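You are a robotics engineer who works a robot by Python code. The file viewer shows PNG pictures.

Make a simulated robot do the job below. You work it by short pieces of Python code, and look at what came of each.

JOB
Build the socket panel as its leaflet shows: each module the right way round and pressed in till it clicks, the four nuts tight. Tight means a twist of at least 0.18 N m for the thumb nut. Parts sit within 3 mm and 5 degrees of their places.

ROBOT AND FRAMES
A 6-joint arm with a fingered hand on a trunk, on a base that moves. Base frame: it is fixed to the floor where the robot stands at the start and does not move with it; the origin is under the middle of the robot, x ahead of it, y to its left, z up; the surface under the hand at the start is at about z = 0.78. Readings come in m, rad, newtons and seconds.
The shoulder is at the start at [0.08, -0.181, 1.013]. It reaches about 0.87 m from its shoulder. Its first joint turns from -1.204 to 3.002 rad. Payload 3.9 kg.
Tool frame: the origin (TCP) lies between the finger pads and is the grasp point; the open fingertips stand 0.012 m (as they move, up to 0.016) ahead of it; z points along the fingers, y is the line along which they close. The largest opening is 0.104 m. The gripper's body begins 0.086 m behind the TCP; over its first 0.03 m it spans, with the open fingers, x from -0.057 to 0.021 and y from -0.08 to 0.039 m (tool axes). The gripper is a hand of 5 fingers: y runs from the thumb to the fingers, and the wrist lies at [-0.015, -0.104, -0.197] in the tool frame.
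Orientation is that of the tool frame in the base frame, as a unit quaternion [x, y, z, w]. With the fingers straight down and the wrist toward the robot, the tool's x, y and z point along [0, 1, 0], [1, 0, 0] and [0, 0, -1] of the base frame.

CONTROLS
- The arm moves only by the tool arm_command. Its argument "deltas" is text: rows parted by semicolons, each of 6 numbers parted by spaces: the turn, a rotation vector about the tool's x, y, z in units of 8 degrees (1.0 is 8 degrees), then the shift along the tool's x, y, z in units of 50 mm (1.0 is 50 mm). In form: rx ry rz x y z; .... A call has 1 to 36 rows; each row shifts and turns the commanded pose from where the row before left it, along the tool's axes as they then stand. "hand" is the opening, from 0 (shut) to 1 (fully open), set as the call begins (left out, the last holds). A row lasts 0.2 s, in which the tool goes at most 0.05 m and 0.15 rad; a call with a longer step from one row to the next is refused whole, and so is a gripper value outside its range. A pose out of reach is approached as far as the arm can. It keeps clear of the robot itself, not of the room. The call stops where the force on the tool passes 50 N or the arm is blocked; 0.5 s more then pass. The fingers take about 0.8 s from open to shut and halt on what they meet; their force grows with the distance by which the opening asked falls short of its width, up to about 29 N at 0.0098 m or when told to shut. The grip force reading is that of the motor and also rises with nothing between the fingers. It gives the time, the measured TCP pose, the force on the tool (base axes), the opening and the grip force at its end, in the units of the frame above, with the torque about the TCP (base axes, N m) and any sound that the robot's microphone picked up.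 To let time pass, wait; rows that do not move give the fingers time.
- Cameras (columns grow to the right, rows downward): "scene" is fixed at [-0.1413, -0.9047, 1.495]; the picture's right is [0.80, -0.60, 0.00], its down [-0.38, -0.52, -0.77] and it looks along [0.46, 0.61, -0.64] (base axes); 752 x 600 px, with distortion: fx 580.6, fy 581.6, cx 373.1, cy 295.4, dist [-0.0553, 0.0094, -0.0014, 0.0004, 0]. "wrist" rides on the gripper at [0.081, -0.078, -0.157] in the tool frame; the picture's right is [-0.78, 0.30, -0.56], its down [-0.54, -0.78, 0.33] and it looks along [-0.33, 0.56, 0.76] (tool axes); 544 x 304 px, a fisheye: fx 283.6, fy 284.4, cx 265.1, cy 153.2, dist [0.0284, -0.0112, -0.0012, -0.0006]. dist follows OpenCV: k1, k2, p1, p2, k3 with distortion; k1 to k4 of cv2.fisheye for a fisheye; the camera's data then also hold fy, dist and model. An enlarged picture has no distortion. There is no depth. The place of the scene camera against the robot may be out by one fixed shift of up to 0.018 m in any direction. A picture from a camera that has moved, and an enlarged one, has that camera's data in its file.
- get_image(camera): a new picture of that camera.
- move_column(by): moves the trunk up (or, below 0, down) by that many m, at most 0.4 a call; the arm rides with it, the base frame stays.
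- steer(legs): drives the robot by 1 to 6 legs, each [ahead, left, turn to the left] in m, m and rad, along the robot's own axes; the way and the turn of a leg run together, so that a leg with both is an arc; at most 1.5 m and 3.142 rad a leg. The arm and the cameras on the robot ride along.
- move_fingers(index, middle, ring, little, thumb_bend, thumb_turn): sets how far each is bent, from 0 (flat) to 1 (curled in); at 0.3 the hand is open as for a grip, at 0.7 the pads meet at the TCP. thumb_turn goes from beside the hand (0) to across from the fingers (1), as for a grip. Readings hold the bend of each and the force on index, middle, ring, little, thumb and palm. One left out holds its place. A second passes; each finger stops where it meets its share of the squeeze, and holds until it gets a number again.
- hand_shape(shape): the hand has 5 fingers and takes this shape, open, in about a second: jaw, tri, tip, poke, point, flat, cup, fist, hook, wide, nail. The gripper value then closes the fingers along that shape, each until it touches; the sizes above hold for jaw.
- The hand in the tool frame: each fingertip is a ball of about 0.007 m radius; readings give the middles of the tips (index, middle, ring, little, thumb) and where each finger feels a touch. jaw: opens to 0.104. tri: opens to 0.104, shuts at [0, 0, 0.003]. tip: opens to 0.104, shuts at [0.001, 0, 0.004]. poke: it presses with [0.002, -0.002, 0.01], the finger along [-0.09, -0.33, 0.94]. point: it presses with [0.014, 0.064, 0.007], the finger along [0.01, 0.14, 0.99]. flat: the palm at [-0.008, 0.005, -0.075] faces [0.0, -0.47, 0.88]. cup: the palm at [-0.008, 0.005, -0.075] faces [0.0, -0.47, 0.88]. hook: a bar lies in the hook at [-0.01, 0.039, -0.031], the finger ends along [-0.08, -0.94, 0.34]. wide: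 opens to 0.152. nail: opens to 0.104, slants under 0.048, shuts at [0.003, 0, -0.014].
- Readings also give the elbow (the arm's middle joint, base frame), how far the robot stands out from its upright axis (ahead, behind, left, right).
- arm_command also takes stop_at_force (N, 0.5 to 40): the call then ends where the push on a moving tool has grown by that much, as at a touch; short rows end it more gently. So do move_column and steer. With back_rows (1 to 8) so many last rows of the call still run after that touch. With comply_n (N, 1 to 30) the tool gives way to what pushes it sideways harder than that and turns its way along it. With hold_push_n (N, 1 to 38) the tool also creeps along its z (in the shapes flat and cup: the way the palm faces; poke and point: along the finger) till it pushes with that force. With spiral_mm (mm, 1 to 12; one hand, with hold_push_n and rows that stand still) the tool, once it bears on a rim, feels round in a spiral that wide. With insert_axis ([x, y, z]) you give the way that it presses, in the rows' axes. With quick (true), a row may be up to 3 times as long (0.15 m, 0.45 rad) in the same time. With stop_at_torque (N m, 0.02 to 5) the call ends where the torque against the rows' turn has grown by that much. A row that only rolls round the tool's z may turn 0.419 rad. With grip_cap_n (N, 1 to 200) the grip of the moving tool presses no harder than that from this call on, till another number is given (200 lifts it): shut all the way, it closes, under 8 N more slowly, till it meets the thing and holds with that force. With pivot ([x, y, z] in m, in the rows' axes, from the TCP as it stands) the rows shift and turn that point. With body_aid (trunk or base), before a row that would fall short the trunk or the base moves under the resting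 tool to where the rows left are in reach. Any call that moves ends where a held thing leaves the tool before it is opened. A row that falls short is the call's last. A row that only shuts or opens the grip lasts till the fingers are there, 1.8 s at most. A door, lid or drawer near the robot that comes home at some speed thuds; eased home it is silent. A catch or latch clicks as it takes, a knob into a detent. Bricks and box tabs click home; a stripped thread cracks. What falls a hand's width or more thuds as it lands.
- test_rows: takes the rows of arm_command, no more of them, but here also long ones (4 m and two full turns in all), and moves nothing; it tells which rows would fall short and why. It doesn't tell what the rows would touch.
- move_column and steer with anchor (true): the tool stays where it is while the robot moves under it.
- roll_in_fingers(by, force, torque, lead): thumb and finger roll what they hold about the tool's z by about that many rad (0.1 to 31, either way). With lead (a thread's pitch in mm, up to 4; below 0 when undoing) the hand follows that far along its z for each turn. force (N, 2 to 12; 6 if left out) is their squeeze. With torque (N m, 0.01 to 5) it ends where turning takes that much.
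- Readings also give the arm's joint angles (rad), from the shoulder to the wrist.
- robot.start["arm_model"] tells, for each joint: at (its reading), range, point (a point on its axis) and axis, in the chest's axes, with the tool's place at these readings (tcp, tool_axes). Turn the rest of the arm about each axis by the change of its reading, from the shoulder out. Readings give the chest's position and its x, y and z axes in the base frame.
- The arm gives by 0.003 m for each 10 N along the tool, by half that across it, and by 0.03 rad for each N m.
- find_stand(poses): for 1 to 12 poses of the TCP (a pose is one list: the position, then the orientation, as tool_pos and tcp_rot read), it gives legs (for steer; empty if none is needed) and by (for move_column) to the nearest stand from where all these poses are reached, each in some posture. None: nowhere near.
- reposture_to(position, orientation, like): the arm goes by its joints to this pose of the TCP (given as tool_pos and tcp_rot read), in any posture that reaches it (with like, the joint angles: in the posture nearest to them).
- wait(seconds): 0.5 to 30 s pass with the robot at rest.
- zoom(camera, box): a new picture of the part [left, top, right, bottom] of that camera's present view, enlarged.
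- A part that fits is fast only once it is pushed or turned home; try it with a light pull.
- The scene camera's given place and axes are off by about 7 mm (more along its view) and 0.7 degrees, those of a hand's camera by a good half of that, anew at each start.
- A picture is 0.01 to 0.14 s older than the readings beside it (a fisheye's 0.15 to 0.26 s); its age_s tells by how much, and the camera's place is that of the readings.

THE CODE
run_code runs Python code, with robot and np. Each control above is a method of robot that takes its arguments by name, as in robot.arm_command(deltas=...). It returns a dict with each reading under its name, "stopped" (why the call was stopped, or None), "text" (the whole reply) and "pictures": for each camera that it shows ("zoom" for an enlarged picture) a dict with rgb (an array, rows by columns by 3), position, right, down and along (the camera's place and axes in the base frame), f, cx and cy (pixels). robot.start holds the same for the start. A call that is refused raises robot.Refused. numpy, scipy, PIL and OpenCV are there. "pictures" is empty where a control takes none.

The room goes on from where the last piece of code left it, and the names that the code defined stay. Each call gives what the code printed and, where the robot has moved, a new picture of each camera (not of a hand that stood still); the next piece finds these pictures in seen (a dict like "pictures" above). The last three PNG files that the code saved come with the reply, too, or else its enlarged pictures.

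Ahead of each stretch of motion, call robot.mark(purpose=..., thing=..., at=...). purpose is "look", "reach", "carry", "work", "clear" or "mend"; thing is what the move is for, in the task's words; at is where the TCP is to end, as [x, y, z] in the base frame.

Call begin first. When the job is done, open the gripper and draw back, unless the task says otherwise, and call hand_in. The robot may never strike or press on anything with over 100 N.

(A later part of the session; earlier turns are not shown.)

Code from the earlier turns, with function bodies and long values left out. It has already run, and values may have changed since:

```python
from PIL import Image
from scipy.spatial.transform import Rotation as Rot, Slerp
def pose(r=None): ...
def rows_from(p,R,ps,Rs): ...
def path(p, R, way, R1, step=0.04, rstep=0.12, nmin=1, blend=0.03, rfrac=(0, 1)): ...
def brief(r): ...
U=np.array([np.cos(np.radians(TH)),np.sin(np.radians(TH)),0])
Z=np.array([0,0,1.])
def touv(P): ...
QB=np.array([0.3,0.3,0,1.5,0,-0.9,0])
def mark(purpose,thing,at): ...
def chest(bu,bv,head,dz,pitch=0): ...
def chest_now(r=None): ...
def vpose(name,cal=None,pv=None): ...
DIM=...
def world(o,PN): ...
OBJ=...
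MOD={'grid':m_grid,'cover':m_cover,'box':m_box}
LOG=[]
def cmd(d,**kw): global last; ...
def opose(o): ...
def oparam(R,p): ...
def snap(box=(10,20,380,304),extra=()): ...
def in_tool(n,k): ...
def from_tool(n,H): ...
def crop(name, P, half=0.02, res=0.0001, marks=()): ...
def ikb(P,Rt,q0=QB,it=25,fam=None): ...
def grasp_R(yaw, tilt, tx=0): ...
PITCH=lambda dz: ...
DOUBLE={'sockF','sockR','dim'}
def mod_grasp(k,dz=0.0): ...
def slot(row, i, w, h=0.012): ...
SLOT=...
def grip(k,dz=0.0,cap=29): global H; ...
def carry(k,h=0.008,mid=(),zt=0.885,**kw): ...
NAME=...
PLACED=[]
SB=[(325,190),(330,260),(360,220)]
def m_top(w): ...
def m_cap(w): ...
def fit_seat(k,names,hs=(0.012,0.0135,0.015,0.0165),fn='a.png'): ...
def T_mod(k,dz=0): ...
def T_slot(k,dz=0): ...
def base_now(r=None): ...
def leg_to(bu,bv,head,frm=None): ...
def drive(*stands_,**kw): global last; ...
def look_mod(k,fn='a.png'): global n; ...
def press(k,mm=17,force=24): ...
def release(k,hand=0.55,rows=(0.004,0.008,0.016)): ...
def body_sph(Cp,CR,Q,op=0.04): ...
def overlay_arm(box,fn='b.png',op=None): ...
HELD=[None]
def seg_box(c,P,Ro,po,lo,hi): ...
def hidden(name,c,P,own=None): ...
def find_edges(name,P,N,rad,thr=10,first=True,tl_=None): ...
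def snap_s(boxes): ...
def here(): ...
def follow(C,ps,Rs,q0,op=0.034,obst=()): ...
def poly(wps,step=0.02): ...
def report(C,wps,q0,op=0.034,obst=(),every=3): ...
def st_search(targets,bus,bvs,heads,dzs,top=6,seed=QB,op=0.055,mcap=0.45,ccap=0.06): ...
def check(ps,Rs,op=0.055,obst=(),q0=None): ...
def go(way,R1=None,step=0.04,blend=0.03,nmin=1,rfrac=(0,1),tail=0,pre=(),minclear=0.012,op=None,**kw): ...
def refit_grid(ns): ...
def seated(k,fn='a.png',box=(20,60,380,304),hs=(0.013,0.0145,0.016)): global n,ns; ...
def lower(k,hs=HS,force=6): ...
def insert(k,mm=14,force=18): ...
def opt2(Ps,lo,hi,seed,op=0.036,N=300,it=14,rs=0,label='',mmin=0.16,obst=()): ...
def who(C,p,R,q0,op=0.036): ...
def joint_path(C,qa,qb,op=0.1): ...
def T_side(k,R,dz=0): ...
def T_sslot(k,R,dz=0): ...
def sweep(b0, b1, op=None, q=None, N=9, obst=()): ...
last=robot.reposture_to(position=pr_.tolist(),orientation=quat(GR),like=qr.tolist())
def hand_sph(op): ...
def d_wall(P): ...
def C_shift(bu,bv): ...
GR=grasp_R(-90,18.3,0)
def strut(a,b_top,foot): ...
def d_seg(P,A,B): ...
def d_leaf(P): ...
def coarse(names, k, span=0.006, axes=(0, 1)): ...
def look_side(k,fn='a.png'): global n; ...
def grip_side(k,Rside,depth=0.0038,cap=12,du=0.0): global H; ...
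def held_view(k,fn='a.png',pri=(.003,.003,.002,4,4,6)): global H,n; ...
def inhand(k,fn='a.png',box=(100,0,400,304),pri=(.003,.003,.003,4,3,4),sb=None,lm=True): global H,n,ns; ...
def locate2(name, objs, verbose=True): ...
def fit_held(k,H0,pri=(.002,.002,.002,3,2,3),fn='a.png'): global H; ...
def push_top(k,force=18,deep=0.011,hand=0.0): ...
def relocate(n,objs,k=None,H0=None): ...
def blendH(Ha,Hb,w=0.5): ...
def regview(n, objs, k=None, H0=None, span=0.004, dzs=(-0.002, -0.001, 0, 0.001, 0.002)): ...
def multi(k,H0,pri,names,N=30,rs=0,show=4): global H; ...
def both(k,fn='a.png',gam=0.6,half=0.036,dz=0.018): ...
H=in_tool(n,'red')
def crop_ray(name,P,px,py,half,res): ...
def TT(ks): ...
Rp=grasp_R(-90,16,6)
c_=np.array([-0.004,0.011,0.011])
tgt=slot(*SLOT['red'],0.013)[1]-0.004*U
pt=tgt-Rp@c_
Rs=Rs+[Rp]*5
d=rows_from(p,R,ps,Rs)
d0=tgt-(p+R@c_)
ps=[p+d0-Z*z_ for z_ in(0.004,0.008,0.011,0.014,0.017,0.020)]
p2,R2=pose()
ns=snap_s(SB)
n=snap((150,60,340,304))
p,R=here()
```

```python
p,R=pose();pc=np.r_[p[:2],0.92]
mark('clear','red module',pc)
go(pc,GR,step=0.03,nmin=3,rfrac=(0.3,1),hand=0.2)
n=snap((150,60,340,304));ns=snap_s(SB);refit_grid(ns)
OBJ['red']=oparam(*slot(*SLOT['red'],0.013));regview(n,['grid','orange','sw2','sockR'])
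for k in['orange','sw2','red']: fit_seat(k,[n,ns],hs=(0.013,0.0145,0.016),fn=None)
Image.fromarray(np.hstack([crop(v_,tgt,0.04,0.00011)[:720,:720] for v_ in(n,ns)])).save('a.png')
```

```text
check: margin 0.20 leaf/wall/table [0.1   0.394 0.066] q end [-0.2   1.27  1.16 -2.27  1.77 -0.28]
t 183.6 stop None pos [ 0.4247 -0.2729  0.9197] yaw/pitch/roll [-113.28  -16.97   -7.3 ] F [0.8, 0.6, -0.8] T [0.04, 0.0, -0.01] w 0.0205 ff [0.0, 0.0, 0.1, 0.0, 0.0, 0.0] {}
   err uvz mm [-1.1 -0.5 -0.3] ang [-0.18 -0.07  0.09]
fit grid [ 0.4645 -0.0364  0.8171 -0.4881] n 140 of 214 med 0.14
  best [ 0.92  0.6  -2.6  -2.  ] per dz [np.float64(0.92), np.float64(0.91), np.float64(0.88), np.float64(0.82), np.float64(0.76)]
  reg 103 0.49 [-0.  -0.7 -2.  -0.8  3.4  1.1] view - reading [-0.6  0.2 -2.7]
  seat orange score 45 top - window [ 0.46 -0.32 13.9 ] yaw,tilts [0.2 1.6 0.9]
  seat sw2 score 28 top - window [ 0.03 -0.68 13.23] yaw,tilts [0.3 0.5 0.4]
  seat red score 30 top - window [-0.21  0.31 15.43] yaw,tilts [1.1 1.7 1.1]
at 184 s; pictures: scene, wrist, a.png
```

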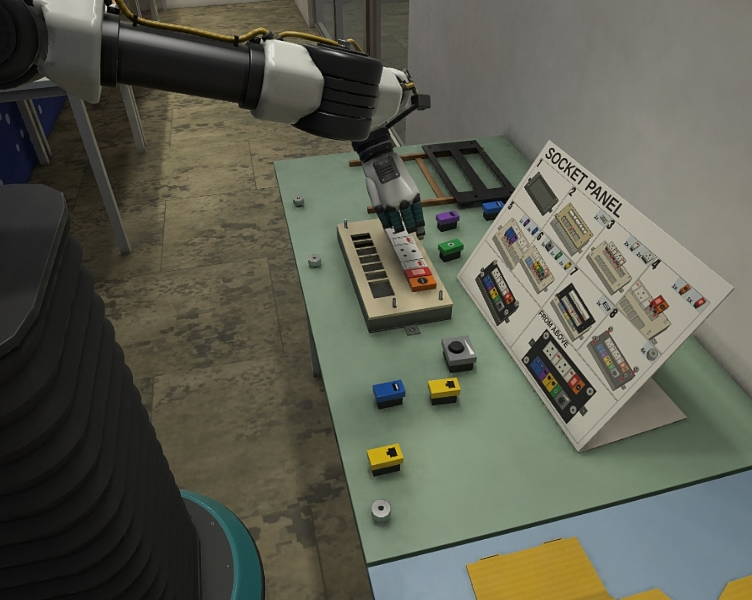

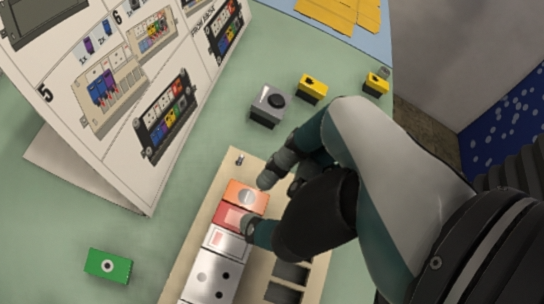

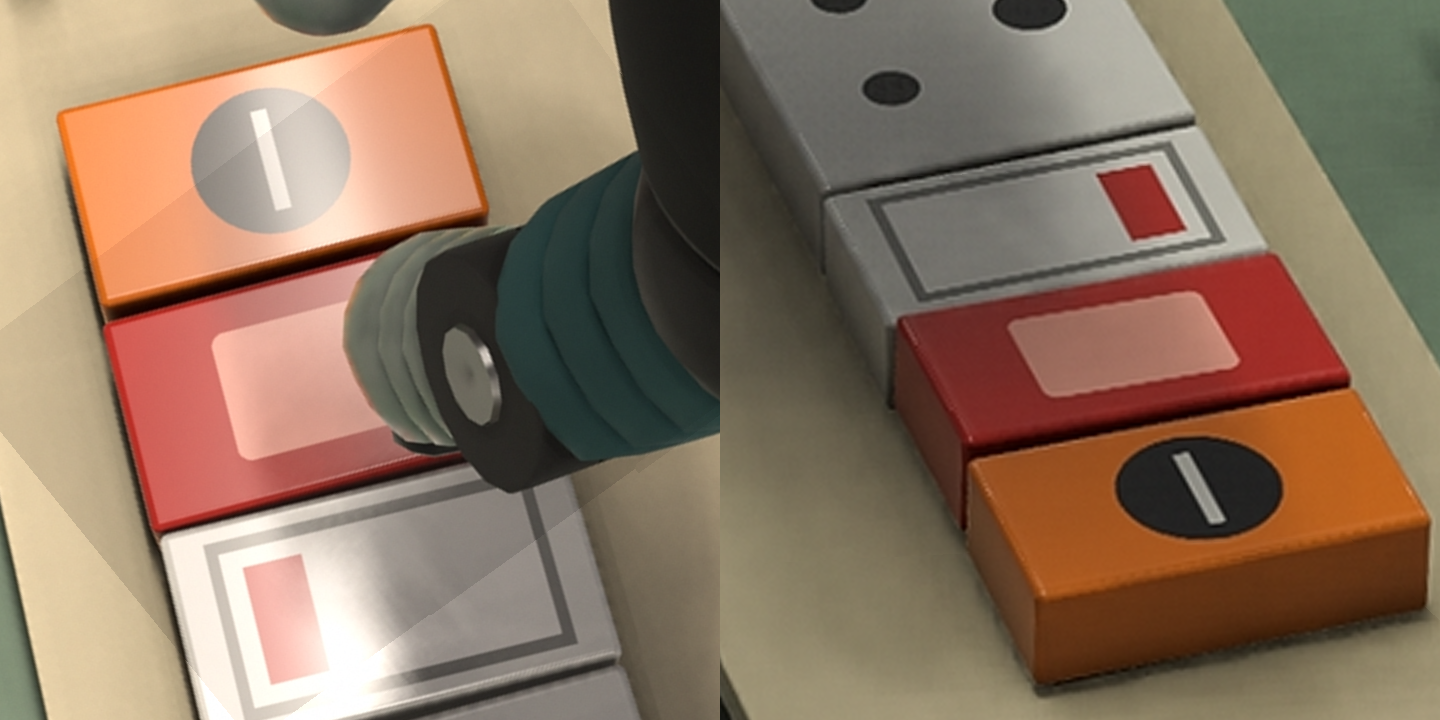

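```python
st_search([T_slot('red',0.008),T_slot('red',0.1),T_mod('purple'),T_mod('blue1'),T_slot('blue1'),T_slot('purple'),T_mod('purple',0.08),T_mod('blue1',0.08),T_slot('blue1',0.07)],np.arange(-0.06,0.08,0.02),np.arange(-0.24,0.0,0.02),np.arange(32,68,4),[0.3],top=5)
for S1 in[(0.02,-0.14,48.)]:
    C1=chest(*S1,0.3,PITCH(0.3));pa,Ra=T_slot('red',0.1)
    qb=ikb((C1[1].T@(pa-C1[0]))[None],(C1[1].T@Ra)[None],QB)[0][0];print(qb.round(2));joint_path(chest_now(),np.array(last['joint angles']),qb,0.02)
```

```text
[ 0.06 -0.22 52.    0.3 ] m [0.48 0.19 0.71 0.25 0.25 0.28 0.58 0.67 0.22] clear [0.056 0.102 0.11  0.124 0.162 0.131 0.113 0.117 0.187]
[ 0.06 -0.24 56.    0.3 ] m [0.48 0.18 0.76 0.21 0.31 0.33 0.56 0.66 0.29] clear [0.056 0.102 0.11  0.124 0.162 0.131 0.113 0.117 0.187]
[ 2.0e-02 -1.0e-01  3.6e+01  3.0e-01] m [0.48 0.18 0.64 0.19 0.23 0.31 0.67 0.64 0.18] clear [0.056 0.102 0.11  0.124 0.162 0.131 0.113 0.117 0.187]
[ 0.08 -0.24 56.    0.3 ] m [0.46 0.18 0.72 0.39 0.25 0.26 0.53 0.73 0.22] clear [0.056 0.102 0.11  0.124 0.162 0.131 0.113 0.117 0.187]
[ 4.0e-02 -1.6e-01  4.4e+01  3.0e-01] m [0.47 0.17 0.67 0.26 0.22 0.27 0.62 0.68 0.18] clear [0.056 0.102 0.11  0.124 0.162 0.131 0.113 0.117 0.187]
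[-0.89  0.98  0.    2.38  0.02 -1.53  2.  ]
[[0.49, -0.09, 0.92], [0.44, -0.03, 0.88], [0.38, 0.03, 0.87], [0.32, 0.07, 0.88], [0.26, 0.11, 0.9], [0.23, 0.13, 0.93], [0.22, 0.15, 0.96], [0.22, 0.15, 0.98], [0.23, 0.13, 0.98], [0.25, 0.1, 0.97], [0.26, 0.06, 0.95], [0.26, 0.0, 0.93], [0.25, -0.07, 0.91]]
leaf 0.138 wall 0.403 table 0.069
at 184 s; pictures: none, as the robot has not moved
```

```python
Rp=grasp_R(-90,16,10);ti=np.array(last['fingertips'][0]);print(ti,last['fingertips'][4]);c_=ti+np.array([-0.003,0.002,0.007]);tgt=slot(*SLOT['red'],0.013)[1]-0.002*U
pt=tgt-Rp@c_;mark('mend','red module',pt)
p,R=here()
ps,Rs=path(p,R,[pt+0.012*Z],Rp,step=0.03,blend=0.0,nmin=3,rfrac=(0,1))
ps=ps+[pt+z_*Z for z_ in(0.007,0.003,0.0,-0.003,-0.006,-0.009,-0.012,-0.015)];Rs=Rs+[Rp]*8
d=rows_from(p,R,ps,Rs);tx_=robot.test_rows(deltas=d)['text'];print(tx_[:60]);m,cl=check(ps[:-4],Rs[:-4],0.02)
print('thumb above index',((Rp@(np.array(last['fingertips'][4])-ti))[2]*1000).round(1))
assert tx_.startswith('every') and m>0.08
go(pt+0.01*Z,Rp,step=0.03,nmin=3)
p,R=here();ps=[p-Z*z_ for z_ in(0.004,0.008,0.011,0.014,0.017,0.020,0.023,0.026)]
cmd(rows_from(p,R,ps,[R]*len(ps)),stop_at_force=16)
n=snap((150,60,340,304));ns=snap_s(SB);refit_grid(ns);regview(n,['grid','orange','sw2','sockR'])
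p,R=here();print((touv(p+np.array(last['fingertips'])[[0,4]]@R.T-slot(*SLOT['red'],0)[1])*1000).round(1))
Image.fromarray(np.hstack([crop(v_,tgt,0.04,0.00011)[:720,:720] for v_ in(n,ns)])).save('a.png')
```

```text
[0.001  0.0168 0.0035] [-0.0002, -0.0178, 0.0034]
every row is in reach
fingertips at the last pose, as now be
   check: margin 0.21 leaf/wall/table [0.095 0.397 0.053] q end [-0.23  1.15  1.06 -2.29  1.49 -0.33]
thumb above index 5.5
   check: margin 0.21 leaf/wall/table [0.102 0.397 0.066] q end [-0.27  1.19  1.1  -2.23  1.49 -0.31]
t 184.9 stop None pos [ 0.4284 -0.2673  0.8572] yaw/pitch/roll [-110.26  -18.33    3.18] F [-0.1, -0.4, 0.0] T [-0.01, 0.01, 0.02] w 0.0206 ff [0.0, 0.0, 0.0, 0.0, 0.1, 0.0] {}
   err uvz mm [1.6 0.3 3.5] ang [-0.32  0.15  0.07]
t 186.9 stop stopped in row 8: the force on the tool changed by as much as was asked; the commanded pose now lies on the row's line, as far along as the tool got pos [ 0.4268 -0.2676  0.8471] yaw/pitch/roll [-110.2   -18.28    2.85] F [-1.1, 0.1, 7.1] T [-0.09, 0.08, -0.01] w 0.0203 ff [7.2, 0.0, 0.0, 0.0, 0.0, 0.1] {}
  >> ['touch: [[-0.0043, 0.0177, 0.011], -, -, -, -]', "stopped in row 8: the force on the tool changed by as much as was asked; the commanded pose now lies on the row's line, as far along as the tool got"]
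fit grid [ 0.4645 -0.0364  0.8171 -0.4841] n 133 of 214 med 0.14
  best [ 0.96 -0.2  -0.8   0.  ] per dz [np.float64(0.9), np.float64(0.94), np.float64(0.96), np.float64(0.95), np.float64(0.87)]
  reg 88 0.55 [ 1.1 -0.1  2.7 -0.2  1.3 -0.3] view - reading [ 0.4 -0.8 -2.4]
[[-1.3 -0.7 21.3]
 [-3.3 33.4 27.1]]
at 187 s; pictures: scene, wrist, a.png
```

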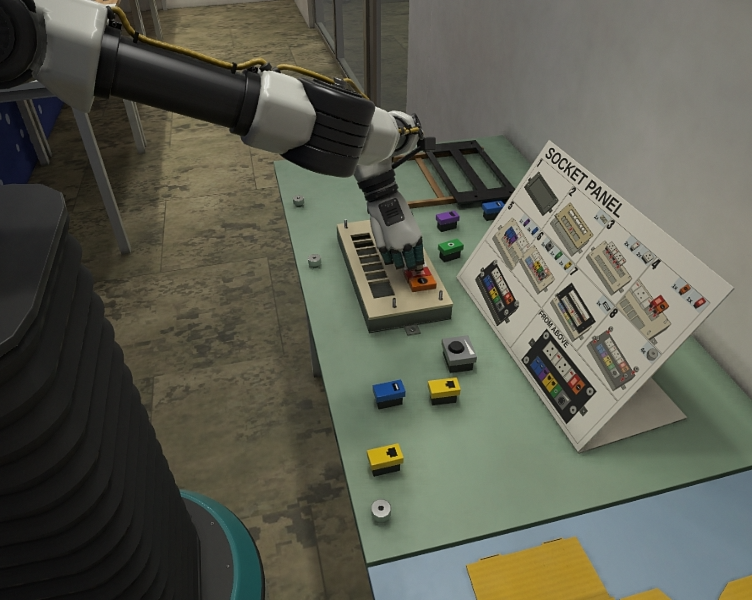

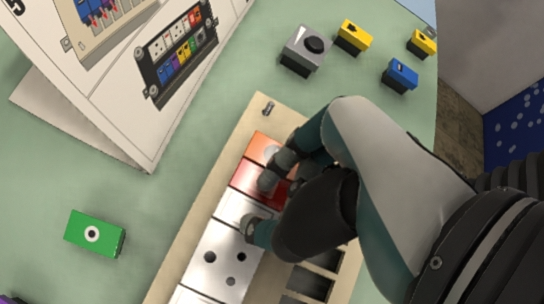

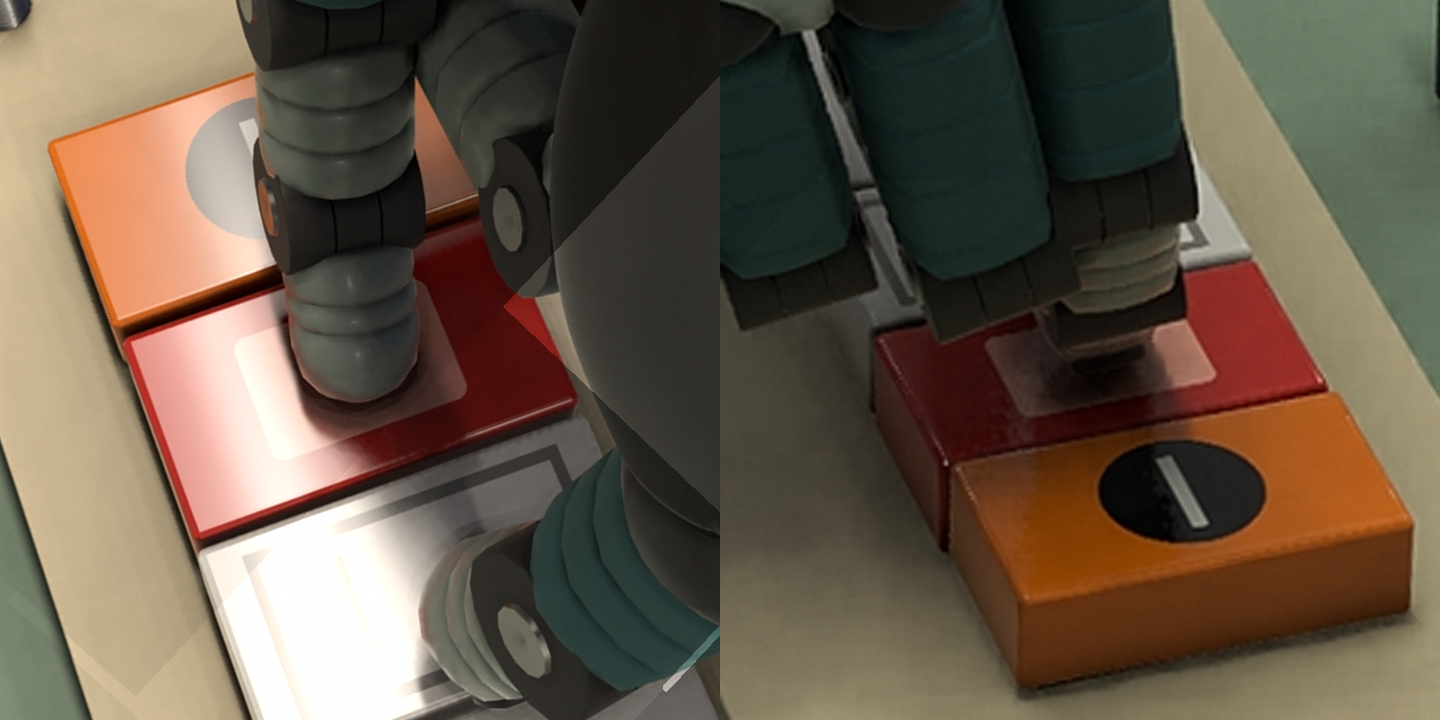

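```python
p,R=pose();pc=np.r_[p[:2],0.92]
mark('clear','red module',pc)
go(pc,GR,step=0.03,nmin=3,rfrac=(0.3,1))
n=snap((150,60,340,304));ns=snap_s(SB);refit_grid(ns)
for k in['orange','sw2','red']: OBJ[k]=oparam(*slot(*SLOT[k],0.013))
regview(n,['grid','orange','sw2','sockR'])
for k in['orange','sw2','red']: fit_seat(k,[n,ns],hs=(0.012,0.013,0.0145),fn=None)
Image.fromarray(np.hstack([crop(v_,tgt,0.04,0.00011)[:720,:720] for v_ in(n,ns)])).save('a.png')
```

```text
check: margin 0.22 leaf/wall/table [0.102 0.396 0.068] q end [-0.17  1.25  1.15 -2.31  1.79 -0.3 ]
t 188.4 stop None pos [ 0.4268 -0.2673  0.918 ] yaw/pitch/roll [-113.19  -16.85   -6.79] F [-0.5, 0.3, 0.1] T [0.02, 0.04, 0.01] w 0.0226 ff [0.1, 0.1, 0.0, 0.0, 0.1, 0.0] {}
   err uvz mm [-0.1  0.3 -2. ] ang [0.31 0.06 0.16]
fit grid [ 0.4645 -0.0364  0.8171 -0.4873] n 141 of 214 med 0.14
  best [ 0.96  1.4  -2.6   0.  ] per dz [np.float64(0.94), np.float64(0.95), np.float64(0.96), np.float64(0.96), np.float64(0.91)]
  reg 107 0.42 [-0.7 -0.5  0.2  0.6  2.6 -1. ] view - reading [ 0.7  0.1 -1.1]
  seat orange score 47 top - window [ 0.32 -0.41 14.  ] yaw,tilts [0.5 0.8 1.1]
  seat sw2 score 26 top - window [ 1.000e-02 -6.500e-01  1.328e+01] yaw,tilts [0.3 0.3 0.5]
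  seat red score 32 top - window [-0.99  1.23 14.93] yaw,tilts [-0.4  1.3  0.3]
at 188 s; pictures: scene, wrist, a.png
```

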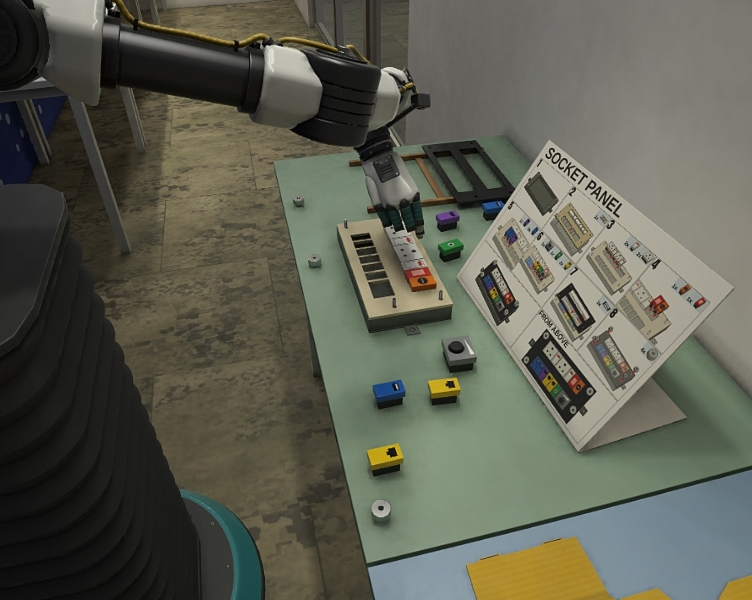

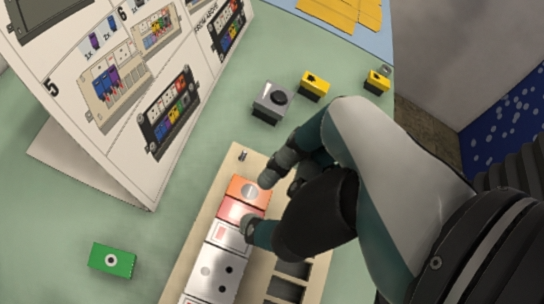

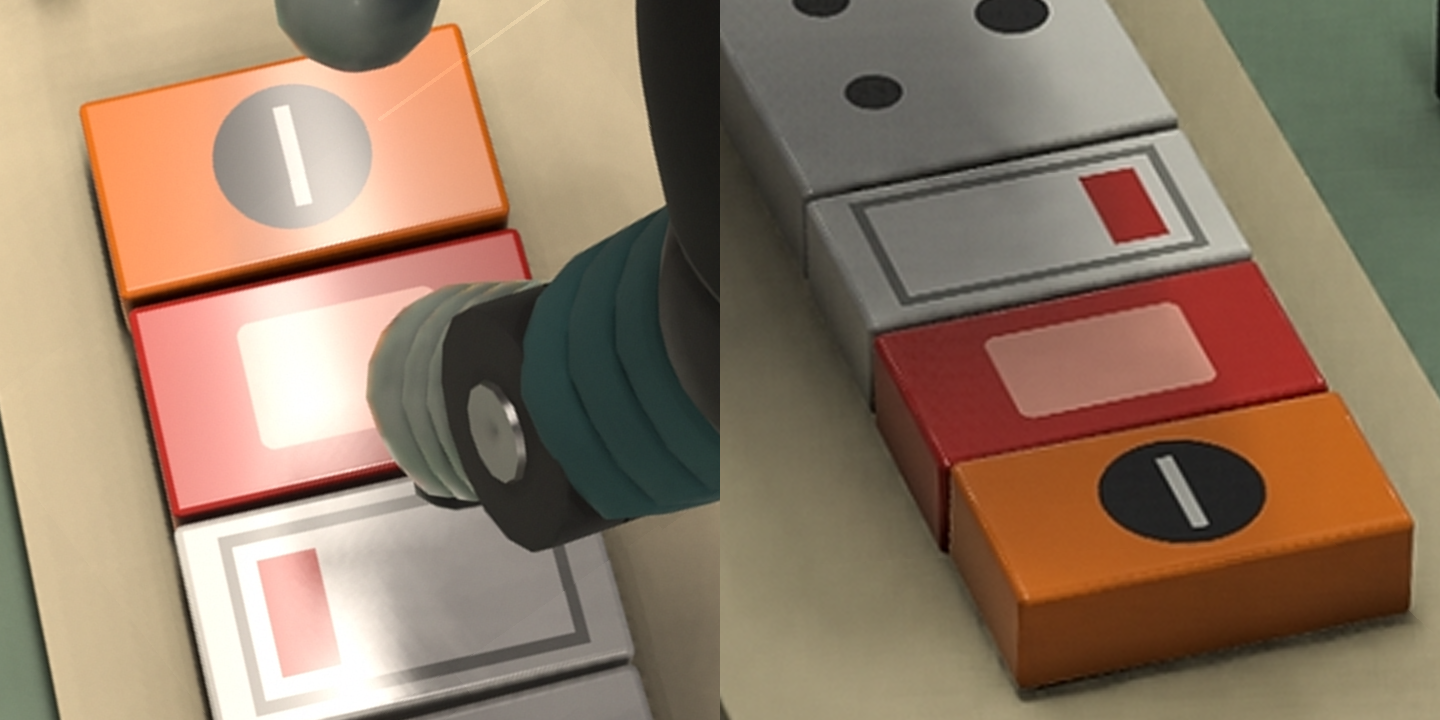

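```python
for k in['orange','sw2','red']: OBJ[k]=oparam(*slot(*SLOT[k],0.013))
S1=(0.02,-0.14,48.);C1=chest(*S1,0.3,PITCH(0.3));Cn=chest_now()
pa,Ra=mod_grasp('purple',0.115)
qb=ikb((C1[1].T@(pa-C1[0]))[None],(C1[1].T@Ra)[None],QB)[0][0];print(qb.round(2));joint_path(Cn,np.array(last['joint angles']),qb,0.02)
pr_=Cn[0]+Cn[1]@C1[1].T@(pa-C1[0]);Rr=Cn[1]@C1[1].T@Ra;print(touv(pr_))
mark('reach','purple module',mod_grasp('purple')[0])
try:
    last=robot.reposture_to(position=[float(x) for x in pr_],orientation=[float(x) for x in Rot.from_matrix(Rr).as_quat()],like=[float(x) for x in qb]);LOG.append(last);brief(last);print(last['joint angles'],base_now(),last['trunk travel left (down, up)'])
except robot.Refused as e: print('refused',e)
```

```text
[ 0.1   0.56  0.    1.68 -0.01 -1.48  1.11]
[[0.49, -0.09, 0.92], [0.44, -0.0, 0.89], [0.39, 0.08, 0.89], [0.35, 0.16, 0.92], [0.33, 0.22, 0.96], [0.32, 0.26, 1.02], [0.34, 0.28, 1.06], [0.37, 0.28, 1.09], [0.4, 0.26, 1.08], [0.41, 0.24, 1.06], [0.41, 0.22, 1.01], [0.38, 0.19, 0.96], [0.33, 0.16, 0.92]]
leaf 0.139 wall 0.404 table 0.085
[0.32604098 0.15907918 0.92284608]
t 193.8 stop None pos [0.3622 0.024  0.923 ] yaw/pitch/roll [5.27 0.25 0.07] F [-0.5, -1.0, -0.6] T [-0.02, 0.01, 0.02] w 0.0226 ff [0.0, 0.0, 0.0, 0.0, 0.1, 0.0] {}
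[0.094, 0.559, 0.0, 1.696, -0.014, -1.489, 1.117] (np.float64(-0.167638313076999), np.float64(-0.26406055364006586), np.float64(67.60901982543714)) [-0.434, 0.023]
at 194 s; pictures: scene, wrist
```

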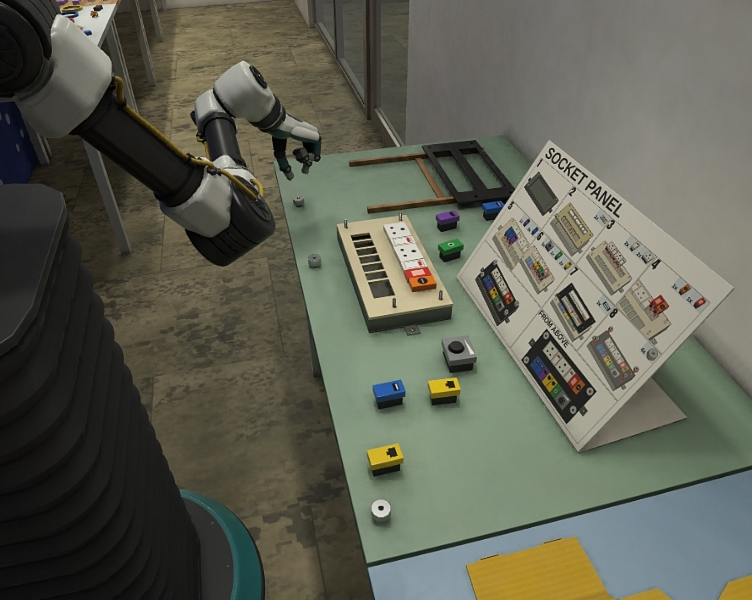

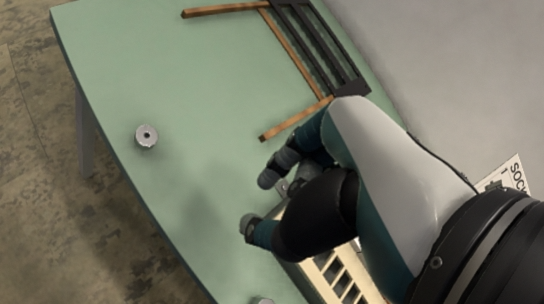

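```python
nA=snap((104,95,188,179))
last=robot.hand_shape(shape='tri');LOG.append(last)
sweep(base_now(),S1,op=0.104,N=11)
drive(S1)
k='purple';go(*mod_grasp(k,0.03),step=0.03,hand=0.55)
look_mod(k)
```

```text
sweep: leaf 0.115 wall 0.233 column 0.086 [] tool [[0.324, 0.158, 0.927], [0.477, 0.138, 0.927], [0.625, 0.093, 0.927]]
t 197.2 stop None pos [ 0.615  -0.1536  0.9227] yaw/pitch/roll [-14.38   0.07   0.09] F [0.0, 0.3, -0.6] T [-0.01, -0.04, 0.0] w 0.102 ff [0.0, 0.0, 0.0, 0.1, 0.0, 0.1] {}
   base [ 2.1000e-02 -1.4100e-01  4.7899e+01] tool uvz [0.627 0.091 0.923]
   check: margin 0.56 leaf/wall/table [0.11  0.23  0.063] q end [ 0.1   0.45  1.45 -0.13 -1.24  1.13]
t 198.6 stop None pos [ 0.6165 -0.1504  0.8414] yaw/pitch/roll [-14.38   0.07   0.09] F [0.5, -0.5, -0.5] T [0.0, 0.0, 0.0] w 0.0547 ff [0.0, 0.0, 0.0, 0.0, 0.0, 0.0] {}
   err uvz mm [-0.8  0.2 -0.5] ang [ 0.09  0.07 -0.23]
fit purple [0.6304 0.0945 0.8113 8.0096] n 38 of 66 med 0.31
  moved [ 2.2 -0.1 -0.6 -0.1] score 33
  tool - module [ 0.5  1.  30.2] [-0.2  0.2  0.1]
at 199 s; pictures: scene, wrist, a.png
```

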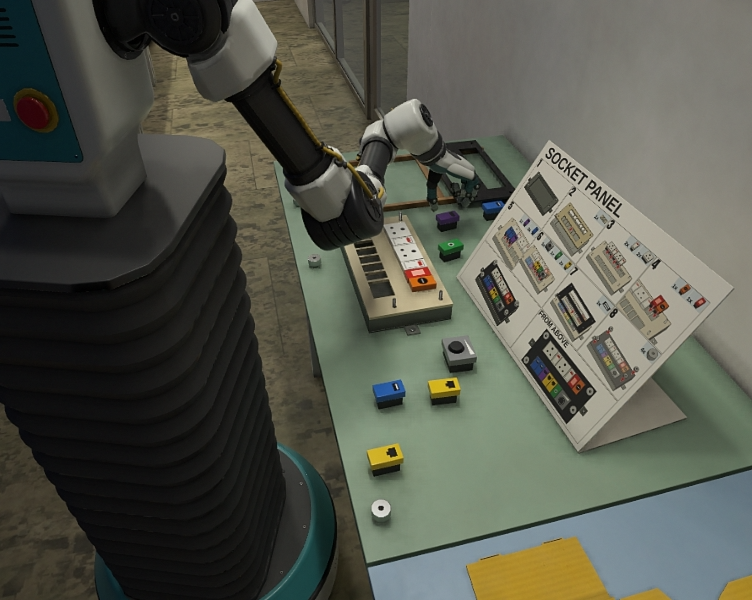

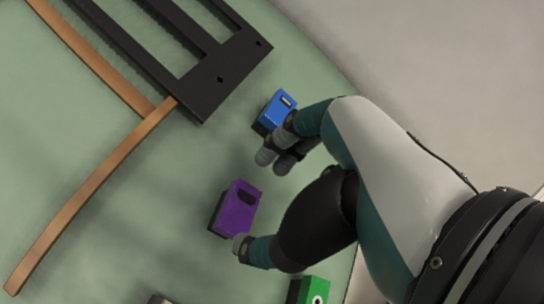

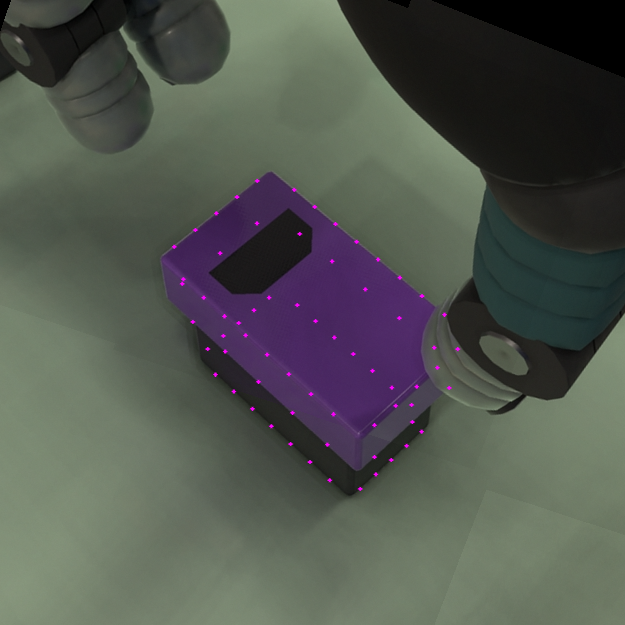

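```python
z=robot.zoom(camera='scene',box=[505,315,625,435])['pictures']['zoom']['rgb'];Image.fromarray(z).save('a.png')
z=robot.zoom(camera='scene',box=[480,200,605,300])['pictures']['zoom']['rgb'];Image.fromarray(z).save('b.png')
z=robot.zoom(camera='scene',box=[350,330,500,480])['pictures']['zoom']['rgb'];Image.fromarray(z).save('c.png')
```

```text
at 199 s; pictures: a.png, b.png, c.png
```

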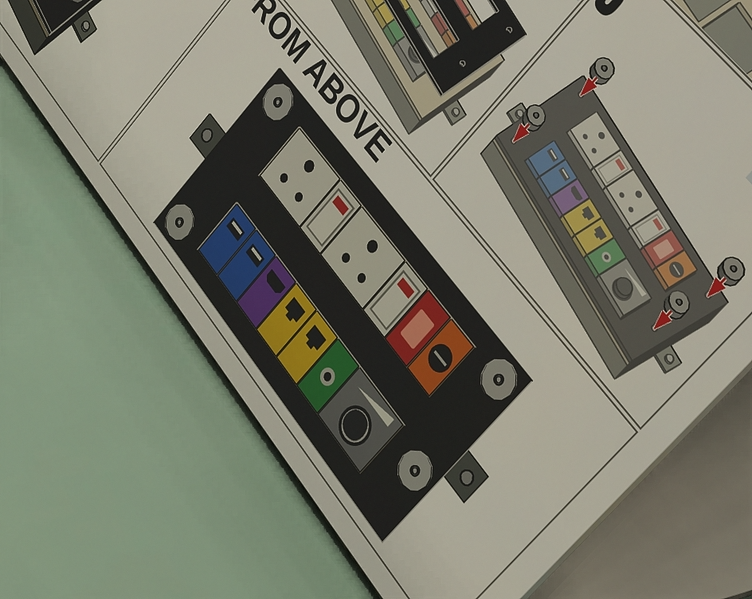

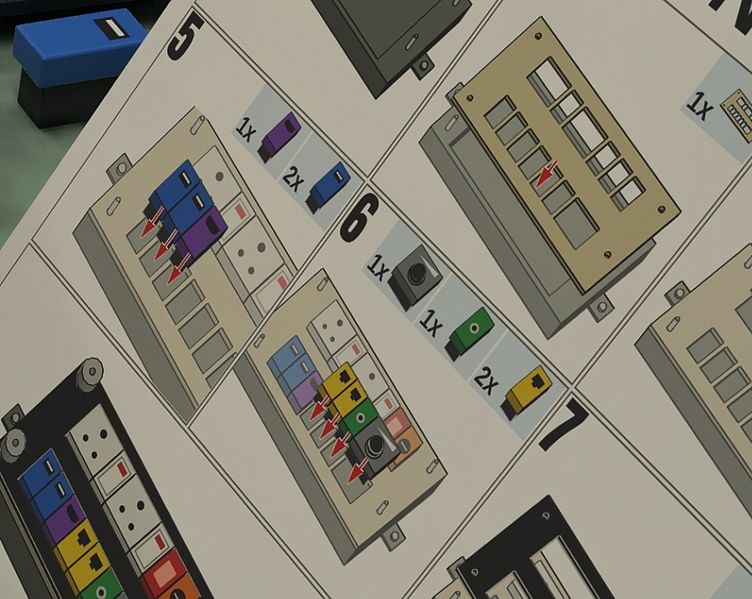

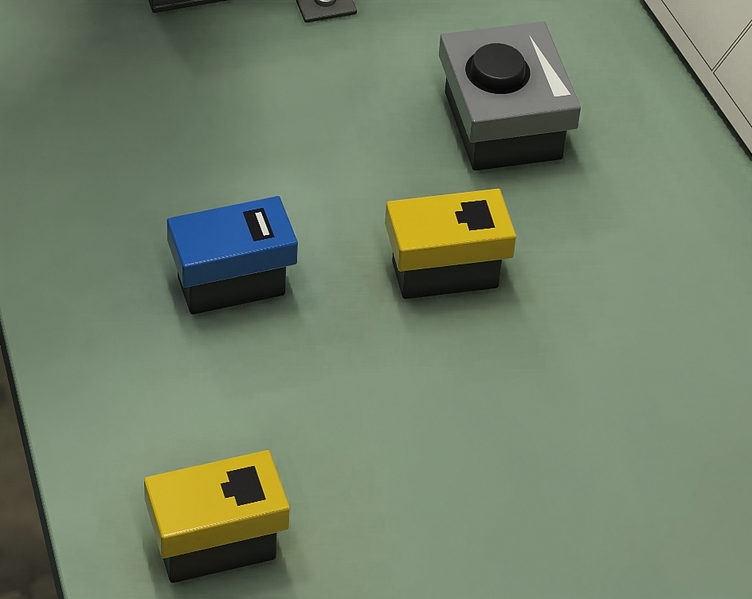

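```python
print(last['fingertips'])
grip(k,0.001)
Hg=H
carry(k,h=0.007,zt=0.885)
def inhand2(k,H0,objs=None,box=(100,20,400,304),pri=(.002,.002,.002,2.5,1.5,2.5),N=16,reg=True):
    global n,ns
    n=snap(box);ns=snap_s(SB);HELD[0]=k;OBJ[k]=from_tool(n,H0);refit_grid(ns)
    regview(n,objs or ['grid']+PLACED,k,H0);OBJ[k]=from_tool(n,H0);print('  coarse',np.round(coarse([n,ns],k,0.003),4))
    multi(k,in_tool(n,k),pri,[n,ns],N=N,show=3);both(k,half=0.042 if k=='dim' else 0.036,gam=0.75)
inhand2(k,Hg)
```

```text
[[0.0085, 0.0352, 0.0048], [-0.009, 0.035, 0.0042], [-0.0251, -0.0069, -0.0564], [-0.0361, -0.0078, -0.0625], [0.0001, -0.0349, 0.0027]]
   check: margin 0.82 leaf/wall/table [0.11  0.25  0.033] q end [ 0.12  0.42  1.33 -0.17 -1.14  1.14]
t 199.5 stop None pos [ 0.6174 -0.1517  0.813 ] yaw/pitch/roll [-13.81  -0.14  -0.18] F [0.8, 0.2, 0.2] T [-0.04, -0.03, -0.02] w 0.0565 ff [0.0, 0.0, 0.0, 0.0, 0.0, 0.2] {}
   err uvz mm [-1.6 -0.5  0.7] ang [-0.18 -0.14  0.48]
t 201.1 stop None pos [ 0.6172 -0.1518  0.8132] yaw/pitch/roll [-13.81  -0.16  -0.02] F [0.1, -0.5, 0.1] T [0.01, -0.01, -0.03] w 0.0348 ff [14.2, 13.6, 0.0, 0.1, 27.9, 0.1] {}
  >> ['mean force: [-0.04, -0.02, -0.13]', 'touch: [[0.0079, 0.022, 0.0034], [-0.0083, 0.0226, 0.0042], -, -, [0.0007, -0.0228, 0.0027]]']
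[[0.0084, 0.026, 0.0033], [-0.0105, 0.0257, 0.0037], [-0.0257, -0.0074, -0.0609], [-0.0361, -0.0072, -0.066], [0.0006, -0.0282, 0.0026]]
   check: margin 0.41 leaf/wall/table [0.105 0.262 0.051] q end [-0.34  0.05  2.04 -0.57 -1.49  1.24]
t 204.1 stop None pos [ 0.3983 -0.159   0.8571] yaw/pitch/roll [-22.84  -0.06  -0.1 ] F [0.0, -0.2, -0.7] T [0.02, -0.02, -0.02] w 0.0342 ff [13.9, 14.3, 0.0, 0.0, 28.2, 0.1] {}
  >> ['touch: [[0.0087, 0.0218, 0.0035], [-0.0091, 0.0224, 0.004], -, -, [0.0004, -0.0227, 0.0025]]']
   err uvz mm [-0.   1.2 -0. ] ang [-0.1  -0.06 -0.06]
fit grid [ 0.4646 -0.0365  0.8171 -0.487 ] n 116 of 214 med 0.14
  best [ 0.91  2.   -0.8   1.  ] per dz [np.float64(0.7), np.float64(0.76), np.float64(0.87), np.float64(0.91), np.float64(0.89)]
  reg 127 0.4 [-1.1 -0.  -0.5 -0.7  0.5 -2.5] view - reading [-0.8 -0.5  0.8]
  coarse [ 4.63239e+01 -1.20000e-03 -1.50000e-03]
  sc 43.8 top [-1.5 -0.7 39.7] bottom [-1.96 -0.55  7.74] yaw,tilts [0.1 0.2 0.8]
  sc 42.9 top [-1.4 -1.  39.9] bottom [-2.04 -0.49  7.88] yaw,tilts [0.7 0.9 1.1]
  sc 42.0 top [-1.5 -0.6 39.7] bottom [-1.94 -0.57  7.71] yaw,tilts [-0.  -0.   0.7]
  H [-1.4 -0.6  1. ]
at 204 s; pictures: scene, wrist, a.png
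```

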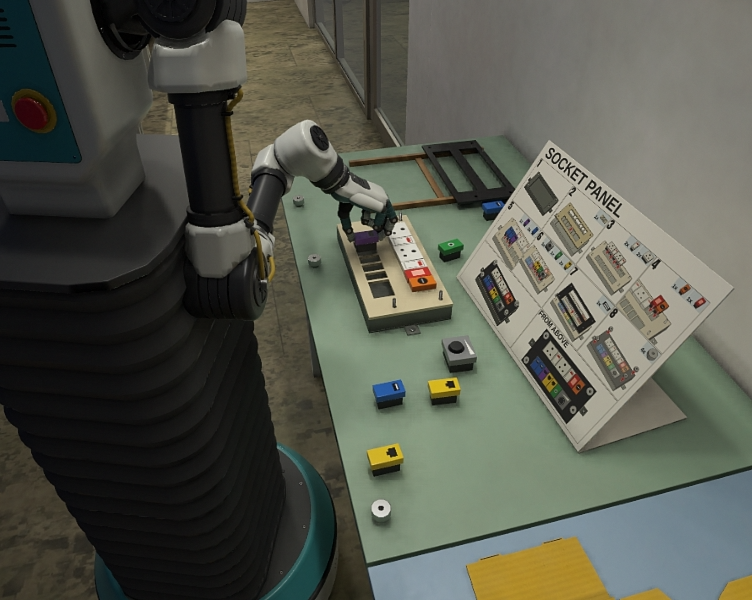

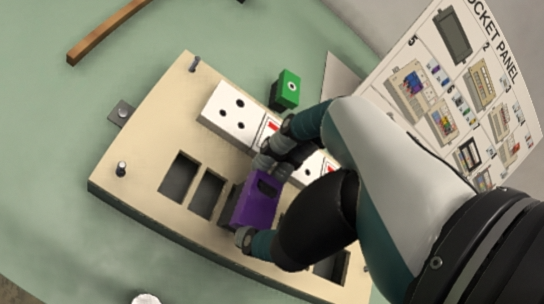

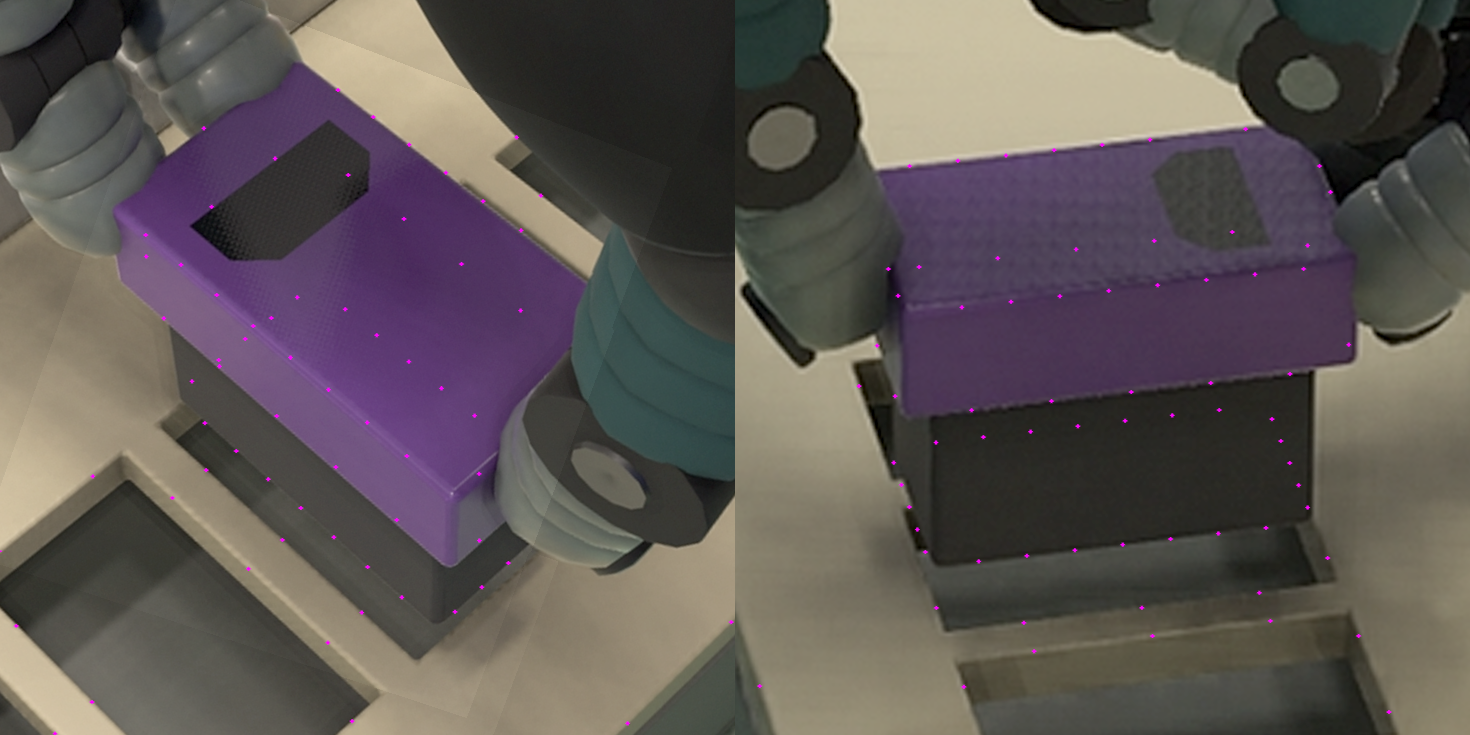

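```python
ok=insert(k)
```

```text
t 206.3 stop stopped in row 8: the force on the tool changed by as much as was asked; the commanded pose now lies on the row's line, as far along as the tool got pos [ 0.399  -0.1591  0.8361] yaw/pitch/roll [-23.36  -0.53  -1.02] F [0.1, -1.0, -0.3] T [-0.01, 0.01, 0.01] w 0.0343 ff [14.2, 14.9, 0.1, 0.0, 28.8, 0.0] {}
  >> ['touch: [[0.0093, 0.0229, 0.0041], [-0.0092, 0.0222, 0.0043], -, -, [-0.0004, -0.0232, 0.0028]]', "stopped in row 8: the force on the tool changed by as much as was asked; the commanded pose now lies on the row's line, as far along as the tool got"]
  top above grid about 18.0
t 208.4 stop stopped in row 6: the force on the tool changed by as much as was asked; the commanded pose now lies on the row's line, as far along as the tool got pos [ 0.4001 -0.1579  0.8312] yaw/pitch/roll [-23.42  -0.66  -0.39] F [-2.0, -1.7, 1.6] T [-0.02, 0.07, -0.01] w 0.0335 ff [14.7, 14.6, 0.0, 0.0, 29.8, 0.1] {'heard': 'snap'}
  >> ['touch: [[0.0088, 0.021, 0.0044], [-0.0086, 0.0209, 0.0033], -, -, [-0.0001, -0.0238, 0.0029]]', 'heard: snap', "stopped in row 6: the force on the tool changed by as much as was asked; the commanded pose now lies on the row's line, as far along as the tool got"]
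  top above grid about 13.1 heard snap
at 208 s; pictures: scene, wrist
```

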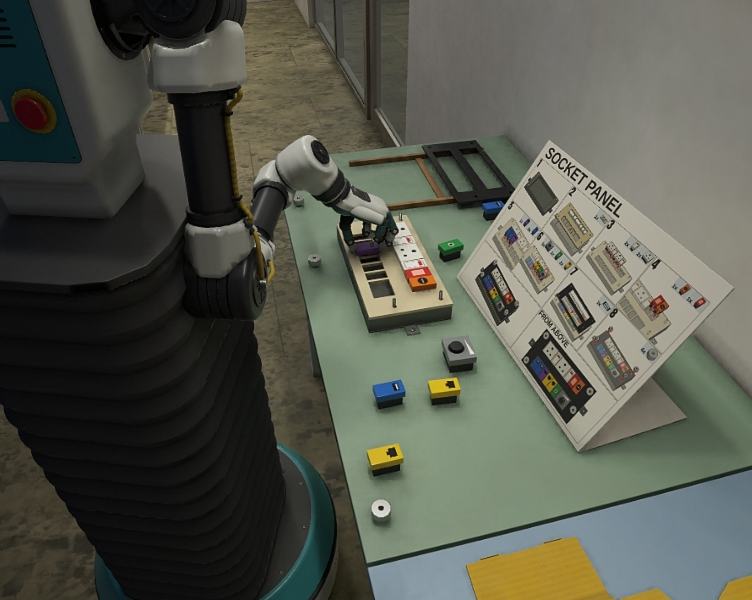

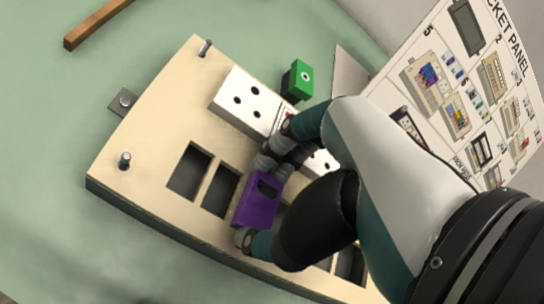

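```python
def onward(kprev,k,zt=0.875,mid=(),hz=0.03,hand=0.54,minclear=0.012):
    if kprev not in PLACED: PLACED.append(kprev)
    OBJ[kprev]=oparam(*slot(*SLOT[kprev],0.013));HELD[0]=None
    release(kprev,hand=hand,rows=(0.0005,0.004,0.012))
    pg,Rg=mod_grasp(k,hz);p=here()[0];mark('reach',NAME[k],mod_grasp(k)[0])
    go([np.r_[p[:2],zt]]+list(mid)+[np.r_[pg[:2],zt],pg],Rg,blend=0.03,rfrac=(0.1,0.85),minclear=minclear)
def seat_s(k):
    global ns
    ns=snap_s(SB);refit_grid(ns);x0=oparam(*slot(*SLOT[k],0.013));MOD[k]=m_cap('m2' if k in DOUBLE else 'm1');OBJ[k]=x0
    P=np.concatenate([world(oparam(*slot(*SLOT[x],0.013)),MOD[x](DIM))[0] for x in PLACED]);P=P[~hidden(ns,vpose(ns)[1],P)]
    Image.fromarray(crop(ns,opose(x0)[1],0.05,0.00013,P)).save('b.png')
onward('purple','blue1');k='blue1';look_mod(k);seat_s('purple')
```

```text
t 210.1 stop None pos [ 0.3984 -0.1585  0.8469] yaw/pitch/roll [-23.26  -0.6   -0.7 ] F [-0.4, -1.1, -0.9] T [0.0, -0.01, 0.0] w 0.0572 ff [0.0, 0.0, 0.0, 0.1, 0.0, 0.1] {}
   check: margin 0.44 leaf/wall/table [0.086 0.14  0.063] q end [ 0.49  0.5   0.81 -0.12 -1.    1.06]
t 213.8 stop None pos [ 0.7282 -0.1799  0.8413] yaw/pitch/roll [-20.46   0.16   0.03] F [-0.7, -0.3, 0.3] T [-0.02, -0.01, 0.03] w 0.0568 ff [0.0, 0.1, 0.0, 0.1, 0.0, 0.0] {}
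   err uvz mm [ 0.9  0.9 -0.2] ang [ 0.03  0.16 -0.  ]
fit blue1 [0.7422 0.1075 0.8117 1.7253] n 41 of 66 med 0.2
  moved [ 1.1 -1.5  0.2 -0.1] score 36
  tool - module [ 1.5  2.2 29.4] [ 0.1  0.1 -0. ]
fit grid [ 0.4648 -0.0361  0.8171 -0.4765] n 136 of 214 med 0.16
at 214 s; pictures: scene, wrist, a.png, b.png
```

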